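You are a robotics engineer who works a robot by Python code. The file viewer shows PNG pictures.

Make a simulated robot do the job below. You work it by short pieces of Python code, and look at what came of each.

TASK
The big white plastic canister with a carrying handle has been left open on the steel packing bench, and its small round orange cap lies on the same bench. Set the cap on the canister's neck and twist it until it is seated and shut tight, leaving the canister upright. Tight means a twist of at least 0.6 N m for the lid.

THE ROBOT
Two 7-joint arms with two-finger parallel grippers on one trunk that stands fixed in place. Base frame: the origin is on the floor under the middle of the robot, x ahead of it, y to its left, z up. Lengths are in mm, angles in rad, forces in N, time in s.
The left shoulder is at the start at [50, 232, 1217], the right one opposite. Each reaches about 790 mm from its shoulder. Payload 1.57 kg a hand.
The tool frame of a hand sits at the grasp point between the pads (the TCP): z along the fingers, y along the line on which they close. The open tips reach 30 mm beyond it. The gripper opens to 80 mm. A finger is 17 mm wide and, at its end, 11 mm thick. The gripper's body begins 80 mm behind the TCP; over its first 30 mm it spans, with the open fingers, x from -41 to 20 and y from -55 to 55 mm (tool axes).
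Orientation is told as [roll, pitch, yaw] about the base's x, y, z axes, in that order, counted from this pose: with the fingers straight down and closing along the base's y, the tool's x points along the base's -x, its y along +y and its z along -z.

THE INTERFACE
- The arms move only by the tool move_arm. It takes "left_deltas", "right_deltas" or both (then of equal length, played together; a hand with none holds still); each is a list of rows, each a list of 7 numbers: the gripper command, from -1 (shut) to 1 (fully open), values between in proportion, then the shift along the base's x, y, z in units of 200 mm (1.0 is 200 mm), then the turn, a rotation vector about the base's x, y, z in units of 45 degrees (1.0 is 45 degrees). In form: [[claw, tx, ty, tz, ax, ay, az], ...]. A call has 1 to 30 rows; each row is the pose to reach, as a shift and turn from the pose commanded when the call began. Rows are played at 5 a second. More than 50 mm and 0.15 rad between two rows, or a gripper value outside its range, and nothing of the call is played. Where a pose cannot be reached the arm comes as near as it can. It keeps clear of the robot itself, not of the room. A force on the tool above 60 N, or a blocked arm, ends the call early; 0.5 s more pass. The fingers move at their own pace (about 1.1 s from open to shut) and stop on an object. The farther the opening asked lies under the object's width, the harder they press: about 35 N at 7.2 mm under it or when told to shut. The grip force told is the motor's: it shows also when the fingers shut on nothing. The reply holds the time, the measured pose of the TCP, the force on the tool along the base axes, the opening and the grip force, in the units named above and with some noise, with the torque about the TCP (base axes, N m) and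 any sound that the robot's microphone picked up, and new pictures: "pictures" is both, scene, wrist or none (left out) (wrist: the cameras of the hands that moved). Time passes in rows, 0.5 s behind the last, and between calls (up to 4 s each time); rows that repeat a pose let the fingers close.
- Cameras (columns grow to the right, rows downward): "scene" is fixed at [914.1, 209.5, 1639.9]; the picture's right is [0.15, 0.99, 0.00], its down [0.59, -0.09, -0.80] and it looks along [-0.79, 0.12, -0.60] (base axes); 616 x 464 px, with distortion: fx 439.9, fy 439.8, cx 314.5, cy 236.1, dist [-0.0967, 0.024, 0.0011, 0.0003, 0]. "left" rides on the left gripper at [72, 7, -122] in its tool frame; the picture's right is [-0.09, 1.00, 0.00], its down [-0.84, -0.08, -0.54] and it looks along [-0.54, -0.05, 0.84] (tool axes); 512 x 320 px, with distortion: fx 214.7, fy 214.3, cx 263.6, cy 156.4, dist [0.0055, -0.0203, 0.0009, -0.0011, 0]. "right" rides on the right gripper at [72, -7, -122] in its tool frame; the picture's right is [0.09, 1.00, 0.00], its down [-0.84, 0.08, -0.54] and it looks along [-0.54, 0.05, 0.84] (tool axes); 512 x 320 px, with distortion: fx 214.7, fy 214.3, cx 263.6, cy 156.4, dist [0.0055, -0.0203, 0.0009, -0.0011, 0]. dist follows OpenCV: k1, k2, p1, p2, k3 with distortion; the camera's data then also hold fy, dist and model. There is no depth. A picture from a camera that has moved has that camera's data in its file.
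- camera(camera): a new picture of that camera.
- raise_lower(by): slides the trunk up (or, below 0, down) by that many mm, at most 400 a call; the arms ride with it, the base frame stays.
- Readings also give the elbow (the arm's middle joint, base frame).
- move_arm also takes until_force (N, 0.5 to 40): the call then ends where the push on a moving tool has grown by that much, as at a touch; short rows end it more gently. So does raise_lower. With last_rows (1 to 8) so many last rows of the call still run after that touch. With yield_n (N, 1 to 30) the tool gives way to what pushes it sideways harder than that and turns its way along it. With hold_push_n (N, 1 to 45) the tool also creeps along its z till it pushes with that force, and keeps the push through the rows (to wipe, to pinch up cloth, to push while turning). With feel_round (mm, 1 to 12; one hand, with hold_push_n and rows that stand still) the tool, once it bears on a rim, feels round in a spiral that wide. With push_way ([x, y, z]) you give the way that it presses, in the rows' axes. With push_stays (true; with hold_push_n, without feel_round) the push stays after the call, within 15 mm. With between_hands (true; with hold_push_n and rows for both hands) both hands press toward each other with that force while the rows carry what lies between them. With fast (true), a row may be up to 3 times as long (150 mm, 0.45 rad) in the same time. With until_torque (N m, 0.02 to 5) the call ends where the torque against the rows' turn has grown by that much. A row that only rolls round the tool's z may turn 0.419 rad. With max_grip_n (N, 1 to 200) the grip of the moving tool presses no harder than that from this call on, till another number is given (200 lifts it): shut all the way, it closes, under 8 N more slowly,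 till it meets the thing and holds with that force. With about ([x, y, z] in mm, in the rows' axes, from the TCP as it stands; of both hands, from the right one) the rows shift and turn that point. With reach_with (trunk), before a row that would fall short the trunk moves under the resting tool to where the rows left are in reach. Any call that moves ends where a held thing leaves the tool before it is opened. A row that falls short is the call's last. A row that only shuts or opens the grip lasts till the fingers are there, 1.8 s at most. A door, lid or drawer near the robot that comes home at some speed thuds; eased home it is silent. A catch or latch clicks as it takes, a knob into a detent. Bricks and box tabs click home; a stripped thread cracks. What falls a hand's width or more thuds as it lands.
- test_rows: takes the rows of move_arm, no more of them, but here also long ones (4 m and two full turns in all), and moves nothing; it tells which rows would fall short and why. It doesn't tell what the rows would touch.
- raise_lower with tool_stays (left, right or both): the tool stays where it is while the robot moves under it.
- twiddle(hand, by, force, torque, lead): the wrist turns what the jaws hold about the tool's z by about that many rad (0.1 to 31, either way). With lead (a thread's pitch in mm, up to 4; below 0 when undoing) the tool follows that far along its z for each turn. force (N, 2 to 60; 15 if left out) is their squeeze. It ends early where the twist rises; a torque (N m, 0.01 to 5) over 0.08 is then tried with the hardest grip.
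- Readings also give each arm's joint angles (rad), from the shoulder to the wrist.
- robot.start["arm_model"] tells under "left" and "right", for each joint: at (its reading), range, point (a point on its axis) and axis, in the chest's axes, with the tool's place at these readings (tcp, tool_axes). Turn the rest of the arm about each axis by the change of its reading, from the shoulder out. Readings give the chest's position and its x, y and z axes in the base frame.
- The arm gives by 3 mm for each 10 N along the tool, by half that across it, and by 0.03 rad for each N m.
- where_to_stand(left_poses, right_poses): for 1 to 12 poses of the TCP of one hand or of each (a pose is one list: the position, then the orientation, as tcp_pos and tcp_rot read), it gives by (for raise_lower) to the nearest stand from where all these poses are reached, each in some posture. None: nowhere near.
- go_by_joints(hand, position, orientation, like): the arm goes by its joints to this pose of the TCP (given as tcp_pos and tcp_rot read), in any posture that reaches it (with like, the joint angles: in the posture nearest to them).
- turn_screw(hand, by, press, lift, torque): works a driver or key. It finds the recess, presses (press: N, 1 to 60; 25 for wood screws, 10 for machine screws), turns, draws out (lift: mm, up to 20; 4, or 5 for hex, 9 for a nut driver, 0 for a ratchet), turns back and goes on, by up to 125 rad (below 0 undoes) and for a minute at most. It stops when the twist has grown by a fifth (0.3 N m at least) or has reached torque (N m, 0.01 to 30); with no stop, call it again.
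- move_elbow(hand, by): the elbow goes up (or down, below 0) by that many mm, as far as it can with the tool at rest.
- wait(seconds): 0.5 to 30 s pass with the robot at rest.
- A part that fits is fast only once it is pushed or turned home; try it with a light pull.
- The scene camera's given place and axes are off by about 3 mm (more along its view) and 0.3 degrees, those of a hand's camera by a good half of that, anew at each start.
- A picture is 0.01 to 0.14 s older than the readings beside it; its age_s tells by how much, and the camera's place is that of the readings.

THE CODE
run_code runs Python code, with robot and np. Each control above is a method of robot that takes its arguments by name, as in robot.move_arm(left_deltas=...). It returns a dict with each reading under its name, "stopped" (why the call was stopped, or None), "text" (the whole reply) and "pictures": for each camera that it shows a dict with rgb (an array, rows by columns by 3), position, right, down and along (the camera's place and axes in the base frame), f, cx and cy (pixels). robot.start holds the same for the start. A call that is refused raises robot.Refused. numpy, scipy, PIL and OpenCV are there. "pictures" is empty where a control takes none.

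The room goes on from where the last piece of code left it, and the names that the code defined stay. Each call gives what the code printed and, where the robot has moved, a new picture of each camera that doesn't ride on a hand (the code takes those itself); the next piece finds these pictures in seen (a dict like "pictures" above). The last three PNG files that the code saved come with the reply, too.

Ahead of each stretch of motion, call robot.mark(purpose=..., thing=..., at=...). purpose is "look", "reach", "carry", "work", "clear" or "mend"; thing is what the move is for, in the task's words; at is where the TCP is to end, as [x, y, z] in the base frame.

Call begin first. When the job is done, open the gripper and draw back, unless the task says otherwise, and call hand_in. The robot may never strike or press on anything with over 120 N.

Request:
begin()

```text
The code runs in /workdir/runs/start0.
clock: 0.0
left_tcp_pos: [161.3, 233.1, 1303.1]
left_tcp_rot: [0.0, 0.0, -0.001]
left_contact_force: [-0.4, -0.4, -0.1]
left_ft_torque: [-0.02, -0.01, 0.02]
left_finger_gap: 80.0
left_grasp_force: 0.1
left_joint angles: [0.201, 2.211, 0.902, 2.124, -0.356, 1.899, -2.094]
left_elbow: [22.9, 458.9, 1404.4]
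right_tcp_pos: [284.4, 15.6, 1304.4]
right_tcp_rot: [0.001, 0.0, 0.0]
right_contact_force: [0.7, -0.8, 0.6]
right_ft_torque: [0.05, 0.01, -0.01]
right_finger_gap: 80.2
right_grasp_force: 0.1
right_joint angles: [2.257, 0.124, -1.297, 1.497, -0.874, 1.906, -1.548]
right_elbow: [271.7, -250.8, 1408.7]
trunk travel left (down, up): [-385.0, 57.0]
chest position: [-0.3, -1.1, 1216.8]
chest axes: [[1.0, 0.0, 0.0], [0.0, 1.0, 0.0], [0.0, 0.0, 1.0]]
at 0 s; pictures: scene
```

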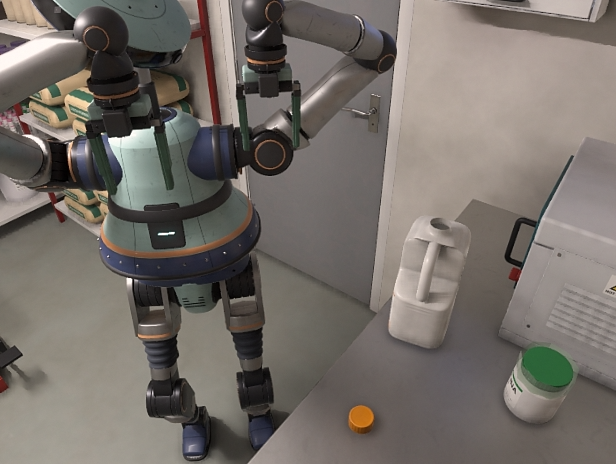

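```python
import numpy as np, cv2
from PIL import Image
print(robot.start.keys())
print(robot.start['arm_model'])
P={}
for c in ['scene','left','right']:
    r=robot.camera(camera=c)
    p=r['pictures'][c]; P[c]=p
    print(c,{k:v for k,v in p.items() if k!='rgb'})
im=Image.fromarray(P['scene']['rgb']).crop((300,170,616,464)); im.resize((im.width*4,im.height*4),Image.LANCZOS).save('s.png')
for c in ['left','right']:
    Image.fromarray(P[c]['rgb']).resize((1024,640),Image.LANCZOS).save(c+'.png')
```

```text
dict_keys(['stopped', 'text', 'clock', 'left_tcp_pos', 'left_tcp_rot', 'left_contact_force', 'left_ft_torque', 'left_finger_gap', 'left_grasp_force', 'left_joint angles', 'left_elbow', 'right_tcp_pos', 'right_tcp_rot', 'right_contact_force', 'right_ft_torque', 'right_finger_gap', 'right_grasp_force', 'right_joint angles', 'right_elbow', 'trunk travel left (down, up)', 'chest position', 'chest axes', 'pictures', 'arm_model'])
{'left': {'at': [0.20124, 2.21203, 0.90303, 2.12337, -0.35535, 1.89892, -2.09352], 'range': [[-1.15192, 2.96706], [-0.40143, 2.56563], [-2.56563, 2.56563], [0.03491, 2.51327], [-2.86234, 2.86234], [-2.00713, 2.00713], [-3.00197, 3.00197]], 'point': [[50.0, 167.7, 0.0], [50.0, 232.1, 0.0], [39.4, 302.9, 51.8], [24.4, 458.7, 187.4], [70.5, 392.6, 234.6], [162.0, 233.6, 297.1], [162.0, 233.6, 242.1]], 'axis': [[0.0, -1.0, 0.0], [0.9798, 0.0, 0.1999], [0.1196, -0.8014, -0.5861], [0.8685, 0.3704, -0.3293], [-0.4721, 0.8204, -0.3225], [0.8667, 0.4988, 0.0001], [-0.0002, 0.0002, 1.0]], 'slides': [False, False, False, False, False, False, False], 'tcp': [162.0, 233.6, 87.1], 'tool_axes': [[-1.0, 0.0006, -0.0002], [0.0006, 1.0, -0.0002], [0.0002, -0.0002, -1.0]]}, 'right': {'at': [2.25741, 0.12479, -1.29678, 1.49662, -0.87406, 1.9059, -1.54776], 'range':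 [[-1.15192, 2.96706], [-0.40143, 2.56563], [-2.56563, 2.56563], [0.03491, 2.51327], [-2.86234, 2.86234], [-2.00713, 2.00713], [-3.00197, 3.00197]], 'point': [[50.0, -167.7, 0.0], [50.0, -232.1, 0.0], [117.8, -243.1, 55.6], [274.4, -249.6, 191.0], [287.8, -167.5, 233.3], [283.6, 15.3, 297.4], [283.7, 15.4, 242.4]], 'axis': [[0.0, -1.0, 0.0], [0.634, 0.0, -0.7734], [0.7673, -0.1245, 0.629], [-0.6364, -0.2685, 0.7231], [-0.0218, 0.9433, 0.3311], [-0.9997, -0.0228, -0.0009], [0.0008, 0.0024, -1.0]], 'slides': [False, False, False, False, False, False, False], 'tcp': [283.8, 15.8, 87.4], 'tool_axes': [[-1.0, 0.0002, -0.0008], [0.0002, 1.0, 0.0024], [0.0008, 0.0024, -1.0]]}}
scene {'position': array([ 914.1,  209.5, 1639.9]), 'right': array([0.146 , 0.9893, 0.    ]), 'down': array([ 0.5931, -0.0875, -0.8004]), 'along': array([-0.7918,  0.1168, -0.5995]), 'f': 439.9, 'cx': 314.5, 'cy': 236.1, 'fy': 439.8, 'dist': array([-0.0967,  0.024 ,  0.0011,  0.0003,  0.    ]), 'model': 'radial', 'age_s': 0.078}
left {'position': array([  89.3,  240.2, 1425.4]), 'right': array([ 9.300e-02,  9.957e-01, -6.000e-04]), 'down': array([ 0.8358, -0.0777,  0.5435]), 'along': array([ 0.5411, -0.051 , -0.8395]), 'f': 214.7, 'cx': 263.6, 'cy': 156.4, 'fy': 214.3, 'dist': array([ 0.0055, -0.0203,  0.0009, -0.0011,  0.    ]), 'model': 'radial', 'age_s': 0.051}
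right {'position': array([ 212.7,    9. , 1426.5]), 'right': array([-0.092 ,  0.9958,  0.0026]), 'down': array([0.8358, 0.0757, 0.5438]), 'along': array([ 0.5413,  0.0523, -0.8392]), 'f': 214.7, 'cx': 263.6, 'cy': 156.4, 'fy': 214.3, 'dist': array([ 0.0055, -0.0203,  0.0009, -0.0011,  0.    ]), 'model': 'radial', 'age_s': 0.039}
at 0 s; pictures: s.png, left.png, right.png
```

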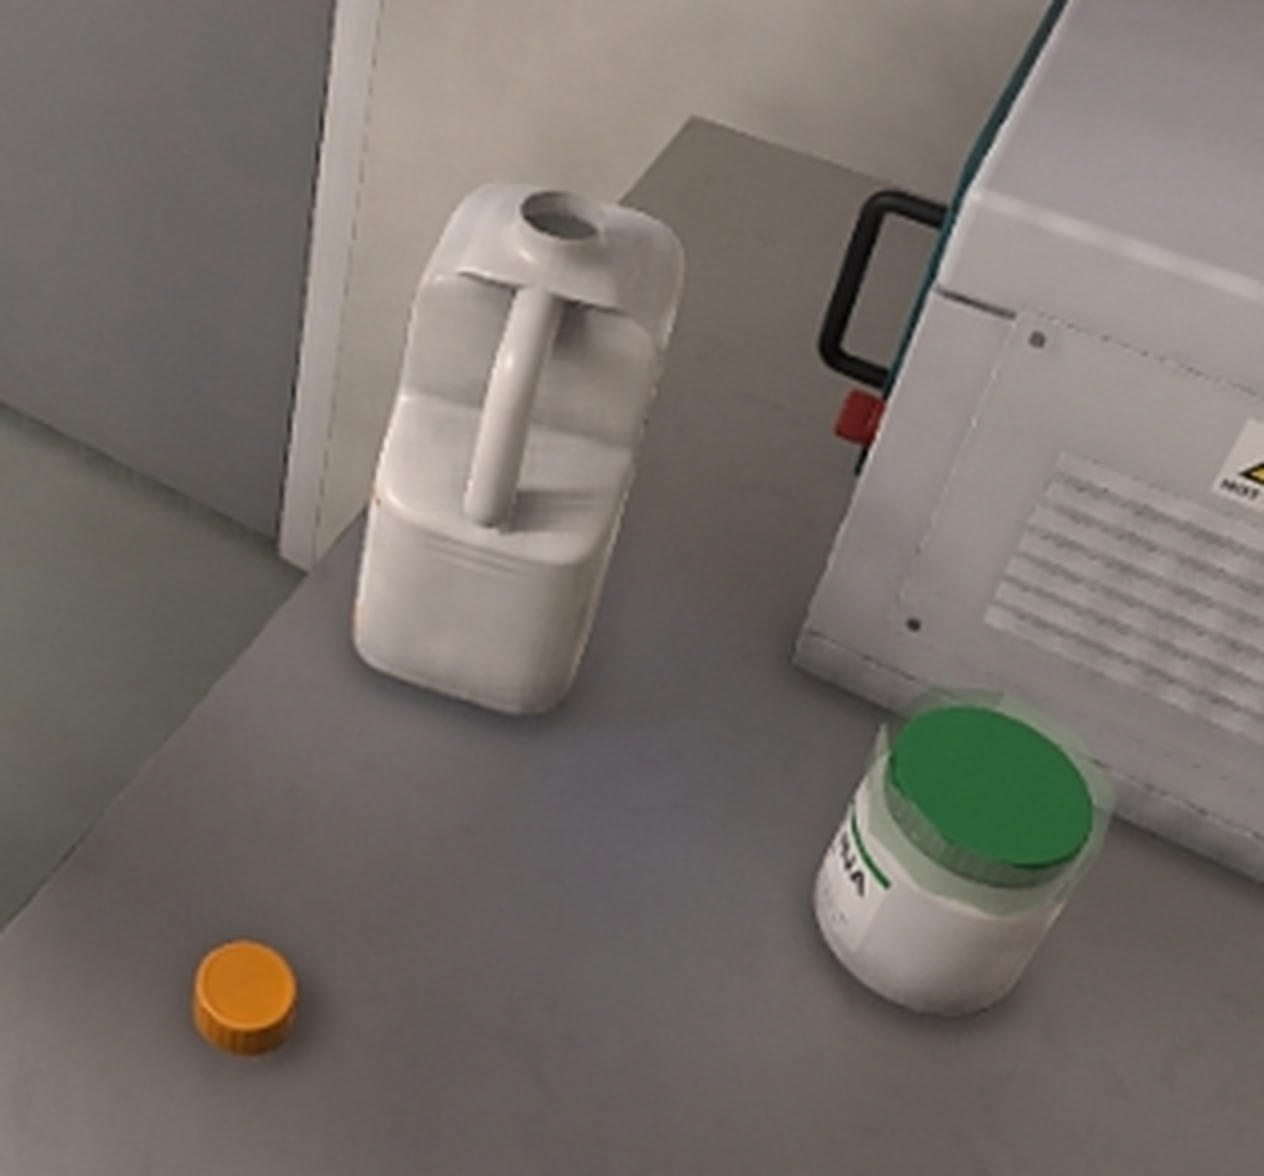

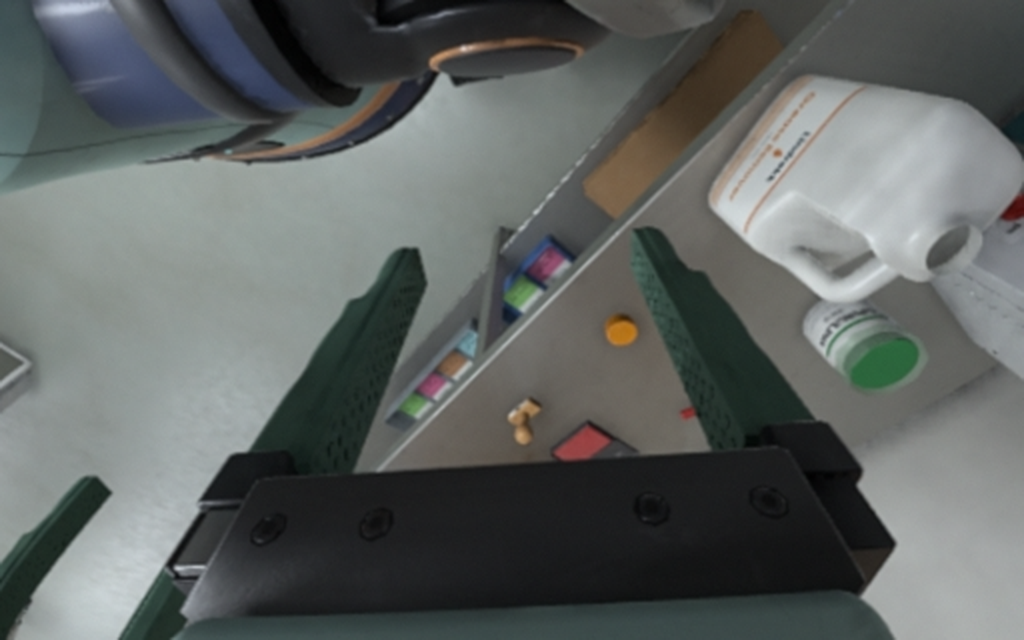

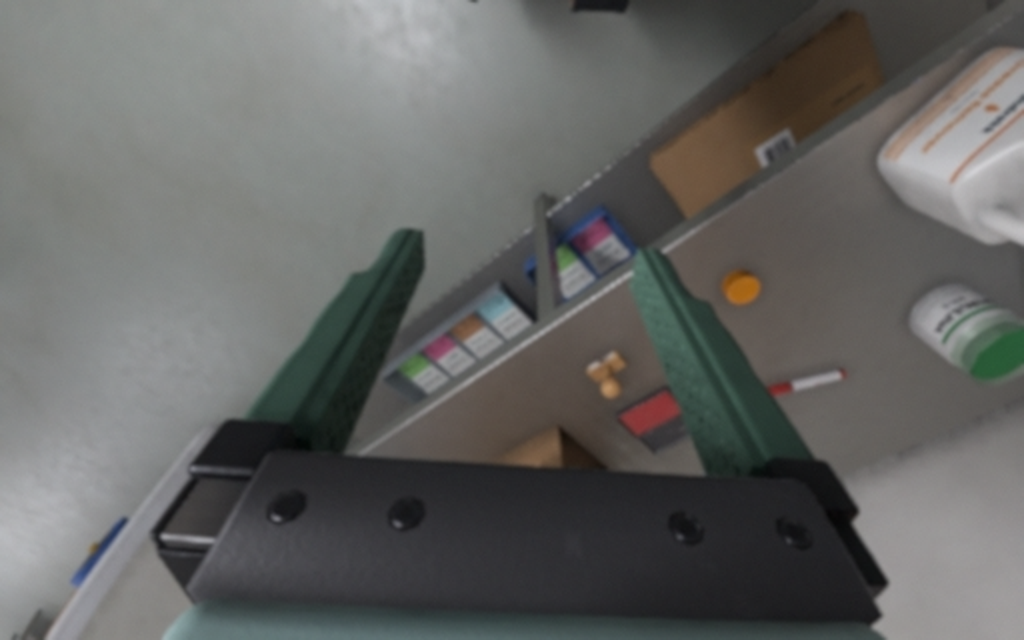

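```python
def K(p): return np.array([[p['f'],0,p['cx']],[0,p['fy'],p['cy']],[0,0,1]])
def Rm(p): return np.array([p['right'],p['down'],p['along']])
def ray(p,uv):
    q=cv2.undistortPoints(np.array([[uv]],float),K(p),np.array(p['dist'],float))[0,0]
    d=Rm(p).T@np.array([q[0],q[1],1]); return np.array(p['position']),d/np.linalg.norm(d)
def proj(p,X):
    X=np.atleast_2d(np.array(X,float)); c=(X-p['position'])@Rm(p).T
    return cv2.projectPoints(c,np.zeros(3),np.zeros(3),K(p),np.array(p['dist'],float))[0][:,0]
def tri(obs):
    A=np.zeros((3,3));b=np.zeros(3);rs=[]
    for p,uv in obs:
        o,d=ray(p,uv);M=np.eye(3)-np.outer(d,d);A+=M;b+=M@o;rs.append((o,M))
    X=np.linalg.solve(A,b); return X.round(1),[round(float(np.linalg.norm(M@(X-o))),1) for o,M in rs]
def onz(p,uv,z):
    o,d=ray(p,uv); return o+d*(z-o[2])/d[2]
def crop(p,box,s,name):
    im=Image.fromarray(p['rgb']).crop(box); im=im.resize((im.width*s,im.height*s),Image.BICUBIC); im.save(name)
S=lambda x,y:(300+(x+.5)/4-.5,170+(y+.5)/4-.5)
H=lambda x,y:((x+.5)/2-.5,(y+.5)/2-.5)
print('cap top',tri([(P['scene'],S(246,985)),(P['left'],H(622,332)),(P['right'],H(743,289))]))
print('neck',tri([(P['scene'],S(560,216)),(P['left'],H(951,248))]))
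print('green',tri([(P['scene'],S(990,786)),(P['left'],H(886,363))]))
crop(P['left'],(340,20,512,200),6,'a.png')
crop(P['scene'],(375,200,485,355),8,'b.png')
crop(P['scene'],(335,395,390,445),16,'c.png')
```

```text
cap top (array([488.1, 353.4, 885.6]), [7.6, 4.8, 4.5])
neck (array([ 249.6,  553.6, 1134.5]), [7.5, 7.5])
green (array([502.6, 694.8, 980.5]), [6.3, 6.3])
at 0 s; pictures: a.png, b.png, c.png
```

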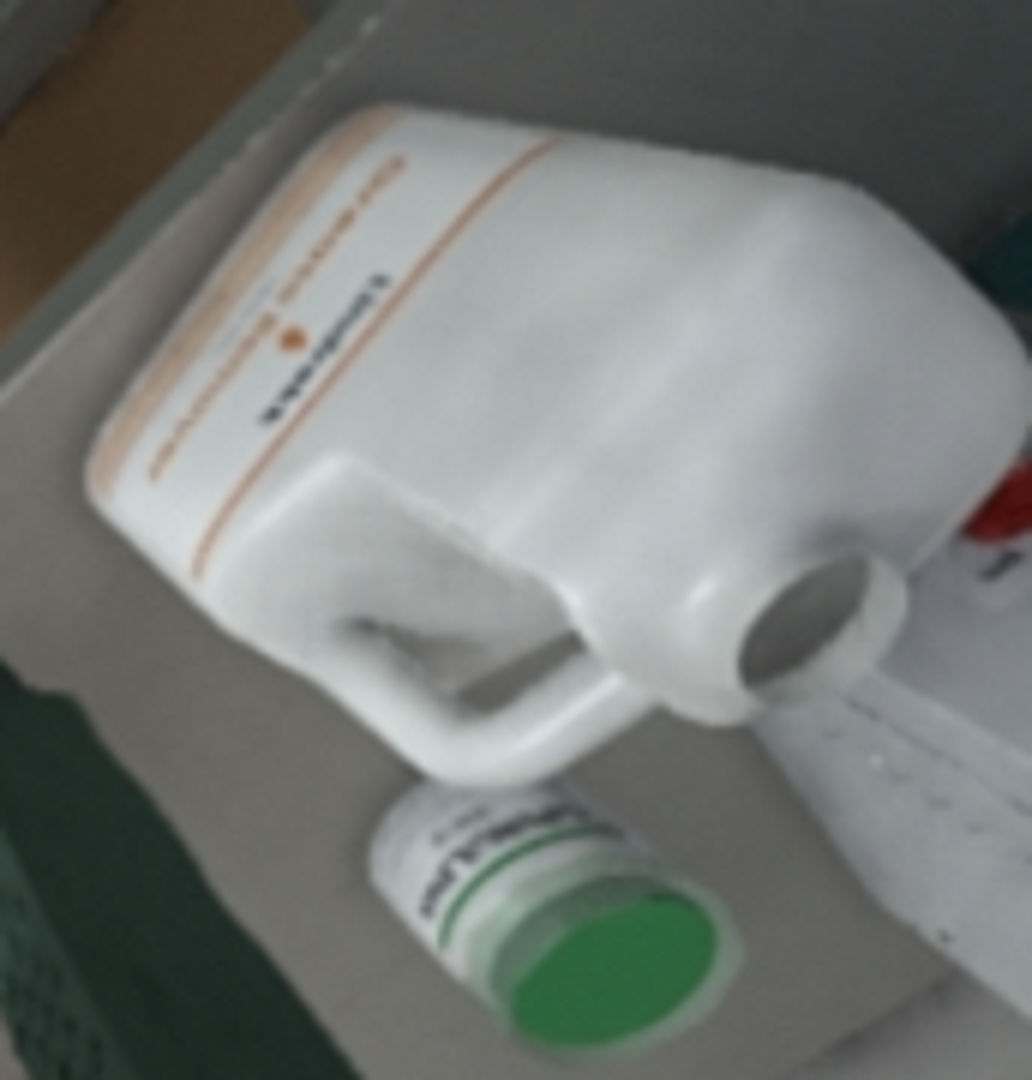

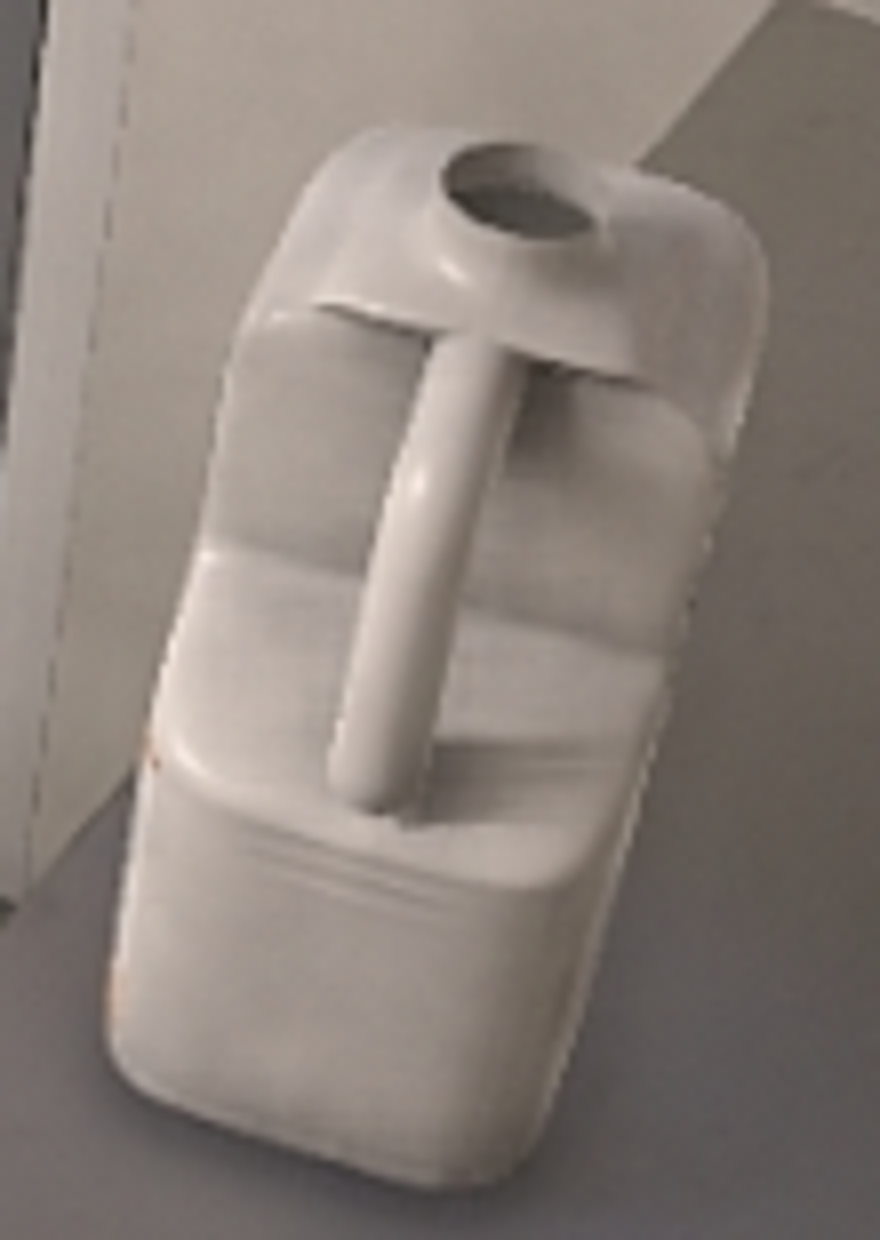

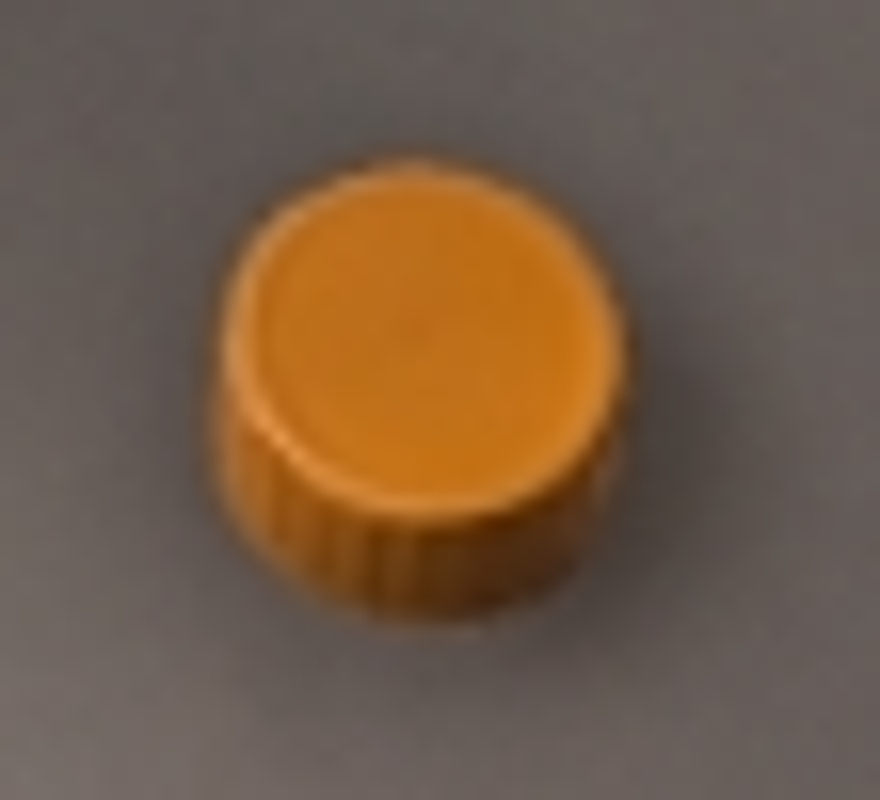

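```python
def snap(c,n=6):
    ps=[robot.camera(camera=c)['pictures'][c] for _ in range(n)]
    p=dict(ps[-1]); p['rgb']=np.mean([q['rgb'].astype(float) for q in ps],0).round().astype(np.uint8)
    for k in ['position','right','down','along']: p[k]=np.mean([q[k] for q in ps],0)
    p['sd']=np.std([q['position'] for q in ps],0)
    return p
for c in P: P[c]=snap(c,8); print(c,P[c]['position'],P[c]['sd'])
def over(p,box,s,name,pts=(),curves=()):
    im=Image.fromarray(p['rgb']).crop(box); im=np.array(im.resize((im.width*s,im.height*s),Image.BICUBIC))
    f=lambda X:((proj(p,X)-box[:2]+.5)*s-.5)
    for X in pts:
        u=f(X)[0]; cv2.drawMarker(im,(int(round(u[0])),int(round(u[1]))),(255,0,0),cv2.MARKER_CROSS,10,1)
    for C in curves:
        for u in f(C): cv2.circle(im,(int(round(u[0])),int(round(u[1]))),1,(0,80,255),-1)
    Image.fromarray(im).save(name)
pts=[]
for h in ['left','right']:
    t=np.array(robot.start[h+'_tcp_pos'])
    for sy in (-1,1):
        for dx in (-8.5,8.5):
            for yy in (40,51): pts.append(t+[dx,sy*yy,-30])
over(P['scene'],(70,60,320,210),5,'a.png',pts)
over(P['left'],(0,0,512,320),3,'b.png',pts)
over(P['scene'],(0,0,616,464),2,'c.png',pts)
```

```text
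scene [ 914.1  209.5 1639.9] [1.13686838e-13 0.00000000e+00 2.27373675e-13]
left [  89.3  240.2 1425.4] [1.42108547e-14 2.84217094e-14 2.27373675e-13]
right [ 212.7    9.  1426.5] [2.84217094e-14 0.00000000e+00 0.00000000e+00]
at 0 s; pictures: a.png, b.png, c.png
```

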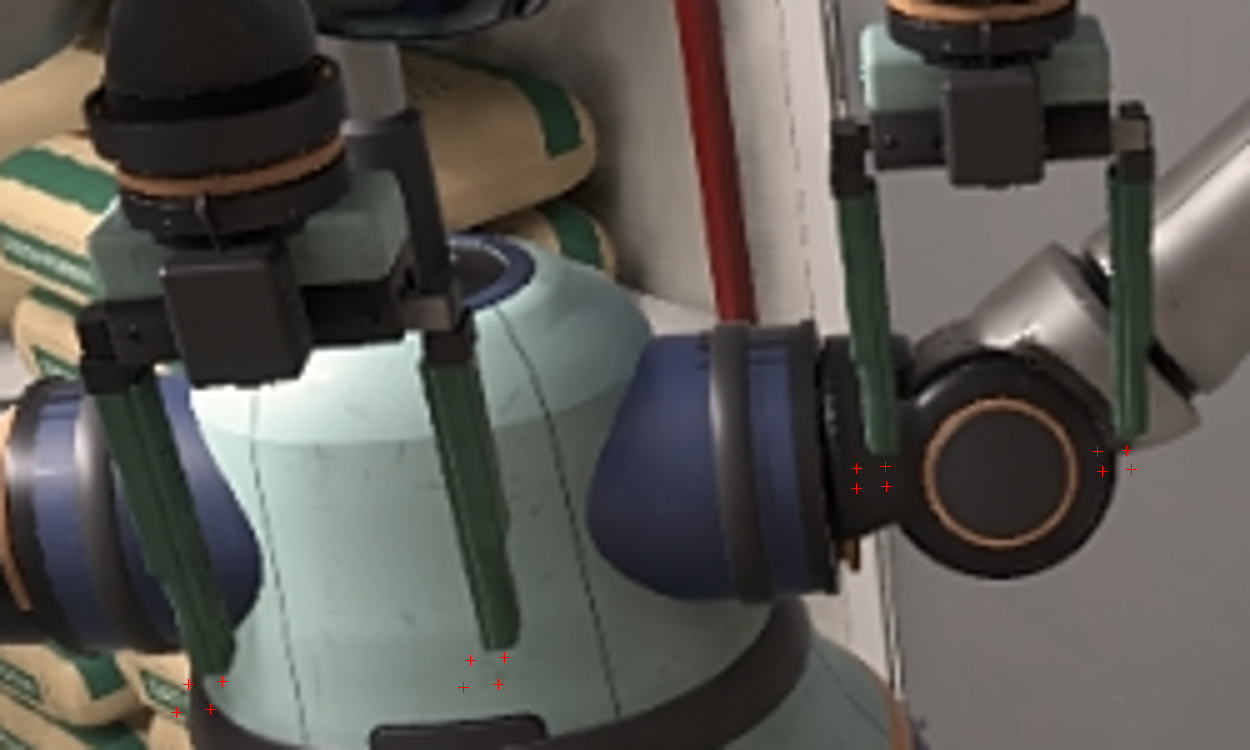

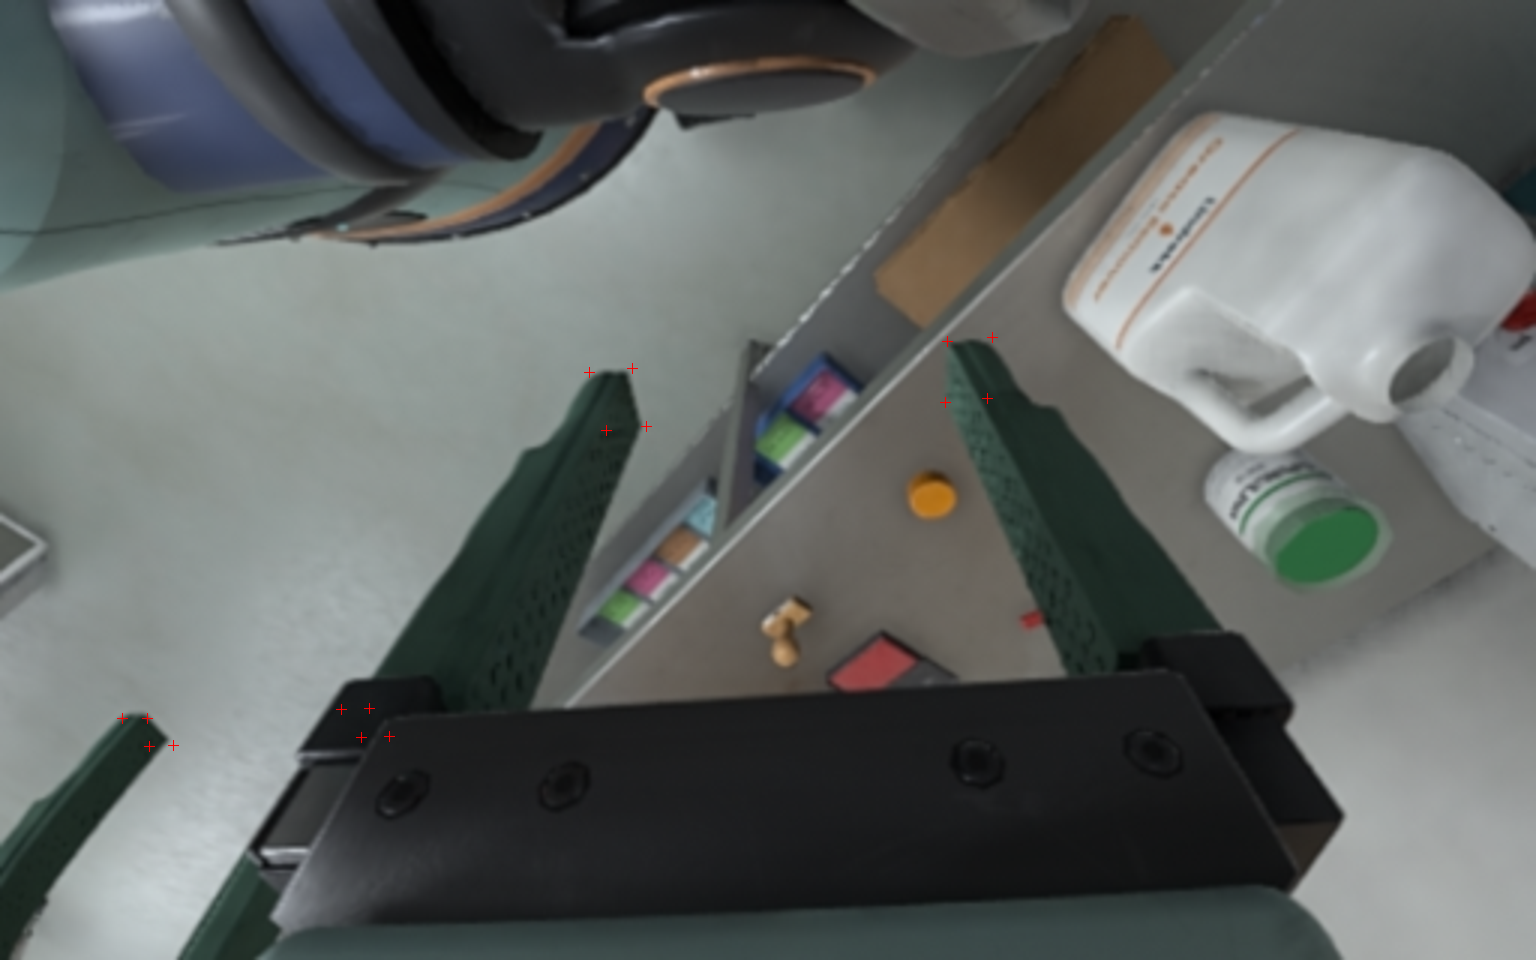

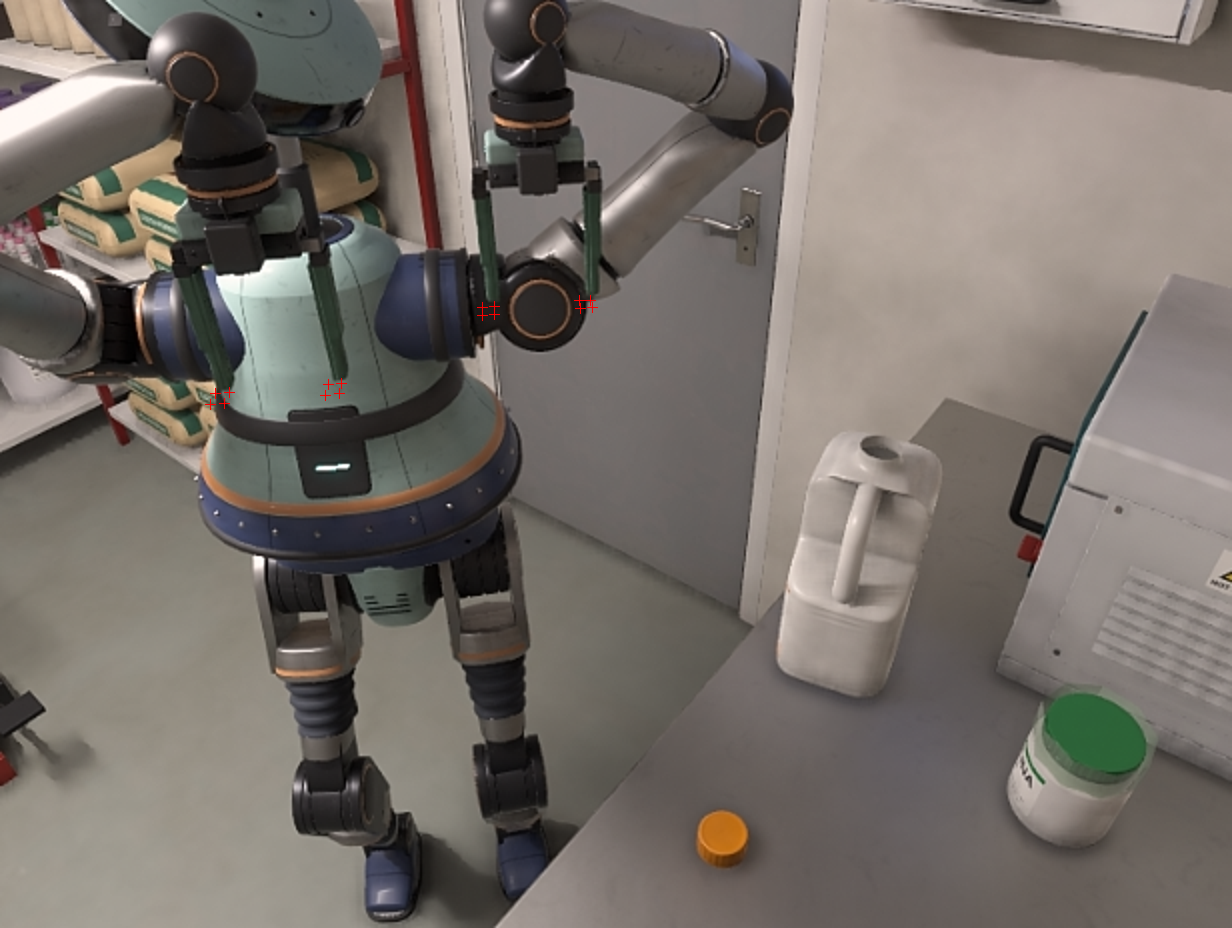

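```python
from scipy.optimize import least_squares
from scipy.spatial.transform import Rotation as Rot
def U(box,s): return lambda x,y:(box[0]+(x+.5)/s-.5,box[1]+(y+.5)/s-.5)
A5=U((70,60),5); L3=U((0,0),3); B8=U((375,200),8); C16=U((335,395),16); L6=U((340,20),6); S2=U((0,0),2)
def adj(p,x):
    q=dict(p); R=Rot.from_rotvec(x[3:6]).as_matrix()
    q['position']=p['position']+x[:3]
    for k in ['right','down','along']: q[k]=R@p[k]
    return q
tl=np.array(robot.start['left_tcp_pos']);tr=np.array(robot.start['right_tcp_pos'])
known=[(tr+[0,-44.5,-29.5],A5(212,667)),(tr+[0,44.5,-29.5],A5(500,643)),(tl+[0,-44.5,-29.5],A5(882,448)),(tl+[0,44.5,-29.5],A5(1129,432))]
tracks=[{'scene':C16(424,340),'left':L3(933,499),'right':H(743,290)},
 {'scene':B8(520,191),'left':L6(822,632)},
 {'scene':S(990,786),'left':L6(613,970)}]
def res(x):
    s=adj(P['scene'],x[:6]); r=list(x[:3]/4)+list(x[3:6]/0.005)
    for X,uv in known: r+=list((proj(s,X)[0]-uv)/0.8)
    for i,t in enumerate(tracks):
        for c,uv in t.items(): r+=list((proj(s if c=='scene' else P[c],x[6+3*i:9+3*i])[0]-uv)/0.7)
    return r
x0=np.r_[np.zeros(6),[488,353,885,250,553,1134,502,694,980]]
o=least_squares(res,x0,x_scale=np.r_[[1]*3,[.001]*3,[1]*9]); print(o.x.round(4)); print(np.round(o.fun,1))
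xs=o.x[:6]; SC=adj(P['scene'],xs); Lf=P['left']
zc=o.x[8]
print('cap dia',np.linalg.norm(onz(SC,C16(222,335),zc)-onz(SC,C16(627,345),zc)))
zn=o.x[11]
print('neck dia',np.linalg.norm(onz(SC,B8(440,172),zn)-onz(SC,B8(600,212),zn)))
def circ(c,r,n=60): 
    a=np.linspace(0,2*np.pi,n,endpoint=False); return np.array(c)+np.c_[r*np.cos(a),r*np.sin(a),0*a]
cap=o.x[6:9]; neck=o.x[9:12]
over(SC,(335,395,390,445),16,'a.png',curves=[circ(cap,24.5),circ(cap-[0,0,24],25)])
print('notch corner',tri([(SC,B8(207,553)),(Lf,L6(338,457))]))
print('handle bend',tri([(SC,B8(440,480)),(Lf,L6(480,757))]))
print('handle root top',tri([(SC,B8(478,350)),(Lf,L6(625,680))]))
print('handle foot',tri([(SC,B8(376,778)),(Lf,L6(340,650))]))
for uv in [(1066,295),(1205,115)]: print('base L',onz(Lf,L3(*uv),zc-24).round())
for uv in [(110,1050),(160,1110),(430,1190),(530,1150)]: print('base S',onz(SC,B8(*uv),zc-24).round())
for uv in [(497,925),(780,600),(947,399),(1050,432),(998,668),(1232,790)]: print('bench',uv,onz(SC,S2(*uv),zc-24).round())
for uv in [(570,705),(940,335),(1270,10),(1500,550),(1290,675)]: print('bench L',uv,onz(Lf,L3(*uv),zc-24).round())
```

```text
[ 3.8410000e-01 -3.6424000e+00 -6.1661000e+00 -5.9000000e-03
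 -5.0000000e-03  4.0000000e-04  4.9211950e+02  3.5127220e+02
  8.8183450e+02  2.5275780e+02  5.5120740e+02  1.1295132e+03
  5.0591950e+02  6.9093470e+02  9.7393700e+02]
[ 0.1 -0.9 -1.5 -1.2 -1.   0.1  0.9  0.3 -1.2  0.1  1.4 -0.  -0.7 -0.4
 -0.1  0.   0.8  1.2 -0.4 -1.2 -0.1  0.1  0.1  0.  -0.3  0.3  0.5  0.1]
cap dia 46.97718477767405
neck dia 40.14952047238866
notch corner (array([ 240.8,  487.6, 1008.1]), [0.8, 0.8])
handle bend (array([ 311.8,  511.5, 1086.9]), [4.6, 4.6])
handle root top (array([ 279.9,  532.6, 1100.7]), [2.6, 2.6])
handle foot (array([318.1, 510.9, 996.6]), [0.2, 0.2])
base L [292. 467. 858.]
base L [156. 557. 858.]
base S [281. 465. 858.]
base S [305. 473. 858.]
base S [344. 539. 858.]
base S [335. 571. 858.]
bench (497, 925) [538. 139. 858.]
bench (780, 600) [186. 496. 858.]
bench (947, 399) [-219.  901.  858.]
bench (1050, 432) [-103. 1025.  858.]
bench (998, 668) [331. 714. 858.]
bench (1232, 790) [525. 881. 858.]
bench L (570, 705) [ 810. -133.  858.]
bench L (940, 335) [319. 356. 858.]
bench L (1270, 10) [ 89. 590. 858.]
bench L (1500, 550) [ 643. 1027.  858.]
bench L (1290, 675) [841. 838. 858.]
at 0 s; pictures: a.png
```

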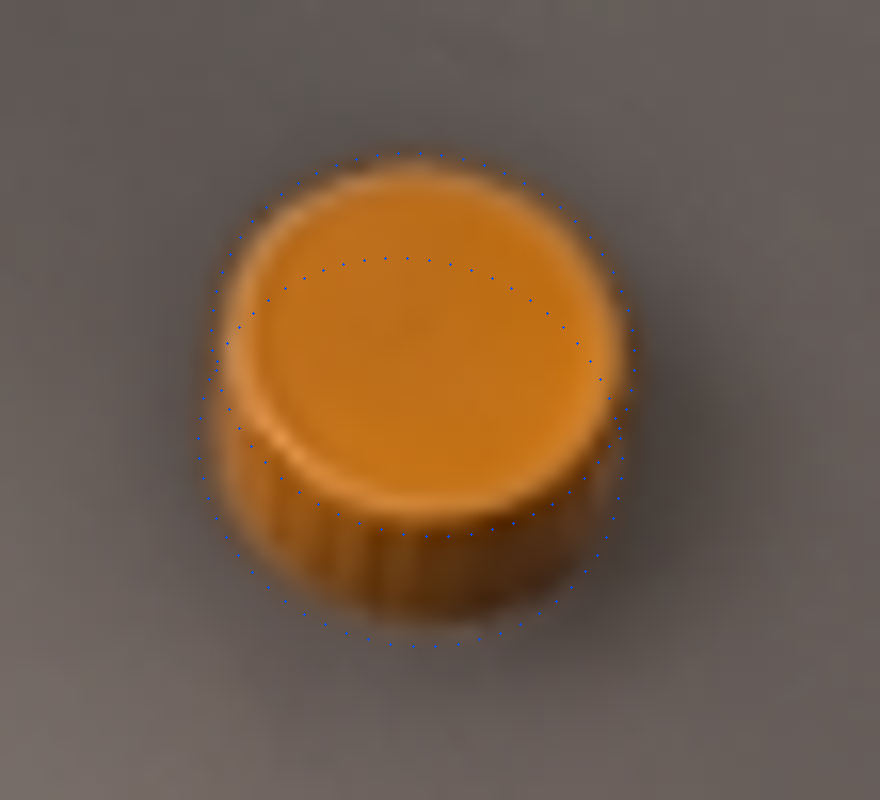

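```python
R0=np.diag([-1.,1,-1])
def Rtool(rpy): return Rot.from_euler('xyz',rpy).as_matrix()@R0
def rpy_of(R): return Rot.from_matrix(R@R0).as_euler('xyz')
for hd in (70,90,100):
    a=np.radians(hd); z=np.array([np.cos(a),np.sin(a),-0.1]); z/=np.linalg.norm(z); y=np.cross(z,[0,0,1]); y/=np.linalg.norm(y); x=np.cross(y,z)
    for tgt in ([318,511,1045],[285,465,990]):
        p=np.array(tgt)-25*z
        print(hd,tgt,robot.where_to_stand(right_poses=[list(map(float,p))+list(map(float,rpy_of(np.c_[x,y,z])))])['text'])
def row(g,d,rv): return [float(g)]+[float(v)/200 for v in d]+[float(v)/(np.pi/4) for v in rv]
way=[((330,290,1200),1.8),((492,351,960),3.8),((492,351,895),3.8),((470,370,1080),4.8),((330,490,1200),6.2),((253,551,1180),6.4),((253,551,1150),6.4)]+[((253,551,1145),y) for y in (5.5,4.5,3.5,2.5,1.5,1.0,0.7,0.4)]
r=robot.test_rows(left_deltas=[row(1,np.array(p)-tl,[0,0,y]) for p,y in way]); print(r)
```

```text
70 [318, 511, 1045] by: None
70 [285, 465, 990] by: None
90 [318, 511, 1045] by: None
90 [285, 465, 990] by: None
100 [318, 511, 1045] by: None
100 [285, 465, 990] by: None
{'stopped': None, 'text': 'every row is in reach', 'every row is in reach': '', 'pictures': {}}
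at 0 s; pictures: scene
```

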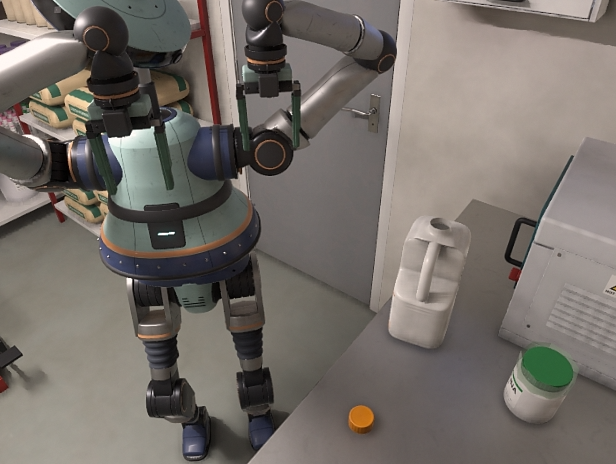

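```python
M=robot.start['arm_model']['left']
def fk(q,chest=np.array([-0.3,-1.1,1216.8])):
    R=np.eye(3);t=np.zeros(3);pts=[]
    for i in range(7):
        p=np.array(M['point'][i]);a=np.array(M['axis'][i]);pts.append(R@p+t+chest)
        Ri=Rot.from_rotvec(a/np.linalg.norm(a)*(q[i]-M['at'][i])).as_matrix()
        t=R@(p-Ri@p)+t;R=R@Ri
    return R@np.array(M['tcp'])+t+chest,R@np.array(M['tool_axes']).T,pts
def ik(q,p,R):
    q=q.copy()
    for _ in range(4):
        a,Ra,_=fk(q);e=np.r_[(p-a)/300,Rot.from_matrix(R@Ra.T).as_rotvec()];J=[]
        for i in range(7):
            d=q.copy();d[i]+=1e-4;b,Rb,_=fk(d);J.append(np.r_[(b-a)/300,Rot.from_matrix(Rb@Ra.T).as_rotvec()]/1e-4)
        q+=np.linalg.pinv(np.array(J).T)@e
    return q
q=np.array(M['at']);pp=tl;yy=0
for p,y in way:
    for s in np.linspace(0,1,12)[1:]: q=ik(q,pp+(np.array(p)-pp)*s,Rtool([0,0,yy+(y-yy)*s]))
    pp=np.array(p);yy=y;print(p,y,q.round(2),fk(q)[2][3].round())
for ym in (6.6,6.8,7.0,7.2,7.4):
    w=way[:5]+[((253,551,1180),ym)]
    print(ym,robot.test_rows(left_deltas=[row(1,np.array(p)-tl,[0,0,y]) for p,y in w])['text'])
for ym in (0.4,0.3,):
    w=way[:4]+[((253,551,1180),6.0),((253,551,1145),3.0),((253,551,1145),ym)]
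    print(ym,robot.test_rows(left_deltas=[row(1,np.array(p)-tl,[0,0,y]) for p,y in w])['text'])
```

```text
(330, 290, 1200) 1.8 [-0.02  2.47  0.27  2.01 -0.66  1.37 -0.86] [  74.  410. 1450.]
(492, 351, 960) 3.8 [-0.93  2.81 -0.02  1.45 -0.26  0.75  0.57] [ 285.  328. 1366.]
(492, 351, 895) 3.8 [-1.11  2.8   0.01  1.38 -0.26  0.64  0.57] [ 308.  329. 1322.]
(470, 370, 1080) 4.8 [-0.65  2.98 -0.29  1.51  0.05  0.96  1.3 ] [ 240.  285. 1436.]
(330, 490, 1200) 6.2 [-0.38  3.08 -0.9   1.62  0.27  1.24  2.09] [ 169.  266. 1485.]
(253, 551, 1180) 6.4 [-0.32  2.96 -1.1   1.68  0.22  1.16  2.07] [ 148.  303. 1486.]
(253, 551, 1150) 6.4 [-0.34  2.92 -1.08  1.74  0.23  1.07  2.06] [ 154.  312. 1481.]
(253, 551, 1145) 5.5 [-0.16  2.8  -0.94  1.74 -0.07  1.03  1.42] [ 104.  344. 1484.]
(253, 551, 1145) 4.5 [ 0.04  2.65 -0.81  1.74 -0.41  1.09  0.69] [  52.  383. 1470.]
(253, 551, 1145) 3.5 [ 0.24  2.48 -0.71  1.74 -0.7   1.22 -0.08] [  12.  422. 1438.]
(253, 551, 1145) 2.5 [ 0.41  2.32 -0.65  1.74 -0.91  1.37 -0.93] [ -13.  455. 1399.]
(253, 551, 1145) 1.5 [ 0.57  2.19 -0.63  1.74 -1.06  1.52 -1.84] [ -23.  478. 1361.]
(253, 551, 1145) 1.0 [ 0.64  2.13 -0.63  1.74 -1.12  1.58 -2.31] [ -25.  487. 1344.]
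(253, 551, 1145) 0.7 [ 0.68  2.1  -0.63  1.74 -1.15  1.61 -2.59] [ -26.  491. 1335.]
(253, 551, 1145) 0.4 [ 0.72  2.08 -0.64  1.74 -1.18  1.64 -2.88] [ -26.  494. 1327.]
6.6 every row is in reach
6.8 left hand would fall short: row 6 (row 6: joint 2, 7 at its end (1 is at the shoulder); short by 33.0 mm and 0.209 rad; another posture of the arm reaches the last pose; with reach_with the robot looks for a place from which the rows are in reach)
Traceback (most recent call last):
  File "code6", line 24, in <module>
    print(ym,robot.test_rows(left_deltas=[row(1,np.array(p)-tl,[0,0,y]) for p,y in w])['text'])
             ~~~~~~~~~~~~~~~^^^^^^^^^^^^^^^^^^^^^^^^^^^^^^^^^^^^^^^^^^^^^^^^^^^^^^^^^^
Refused: 8.91267681314614 is not a number from -8.88889 to 8.88889
at 0 s; pictures: scene
```

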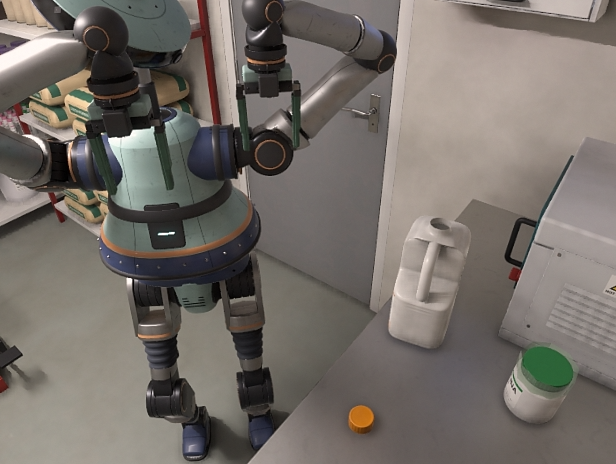

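```python
def prof(n,a=3,b=3):
    v=np.ones(n)
    for i in range(a): v[i]=min(v[i],(i+1)/(a+1))
    for i in range(b): v[n-1-i]=min(v[n-1-i],(i+1)/(b+1))
    return np.cumsum(v)/v.sum()
def show(r):
    print('\n'.join(l for l in r['text'].split('\n') if not l.startswith('right') and not l.startswith('chest axes')))
tgt=np.array([492,351,955.]); yaw=3.3
rows=[row(1,(tgt-tl)*s,[0,0,yaw*s]) for s in prof(26)]
t=robot.test_rows(left_deltas=rows)['text']; print(t)
if t.startswith('every'):
    robot.mark(purpose='reach',thing='small round orange cap',at=[492,351,895])
    r=robot.move_arm(left_deltas=rows); show(r)
    L1=snap('left'); S1=adj(snap('scene'),xs)
    over(L1,(0,0,512,320),3,'a.png',curves=[circ(cap,23.5),circ(cap-[0,0,23],23.5)])
```

```text
every row is in reach
clock: 5.7
left_tcp_pos: [492.5, 350.7, 954.9]
left_tcp_rot: [0.002, 0.003, -2.985]
left_contact_force: [-0.1, -0.1, -0.1]
left_ft_torque: [0.0, 0.0, -0.02]
left_finger_gap: 80.0
left_grasp_force: 0.1
left_joint angles: [-1.035, 2.463, 0.445, 1.443, -0.948, 0.948, 0.473]
left_elbow: [259.5, 407.9, 1321.7]
left joints allow a turn about the tool's z of: [3.491, -2.618]
trunk travel left (down, up): [-385.0, 57.0]
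chest position: [-0.3, -1.0, 1216.7]
at 6 s; pictures: scene, a.png
```

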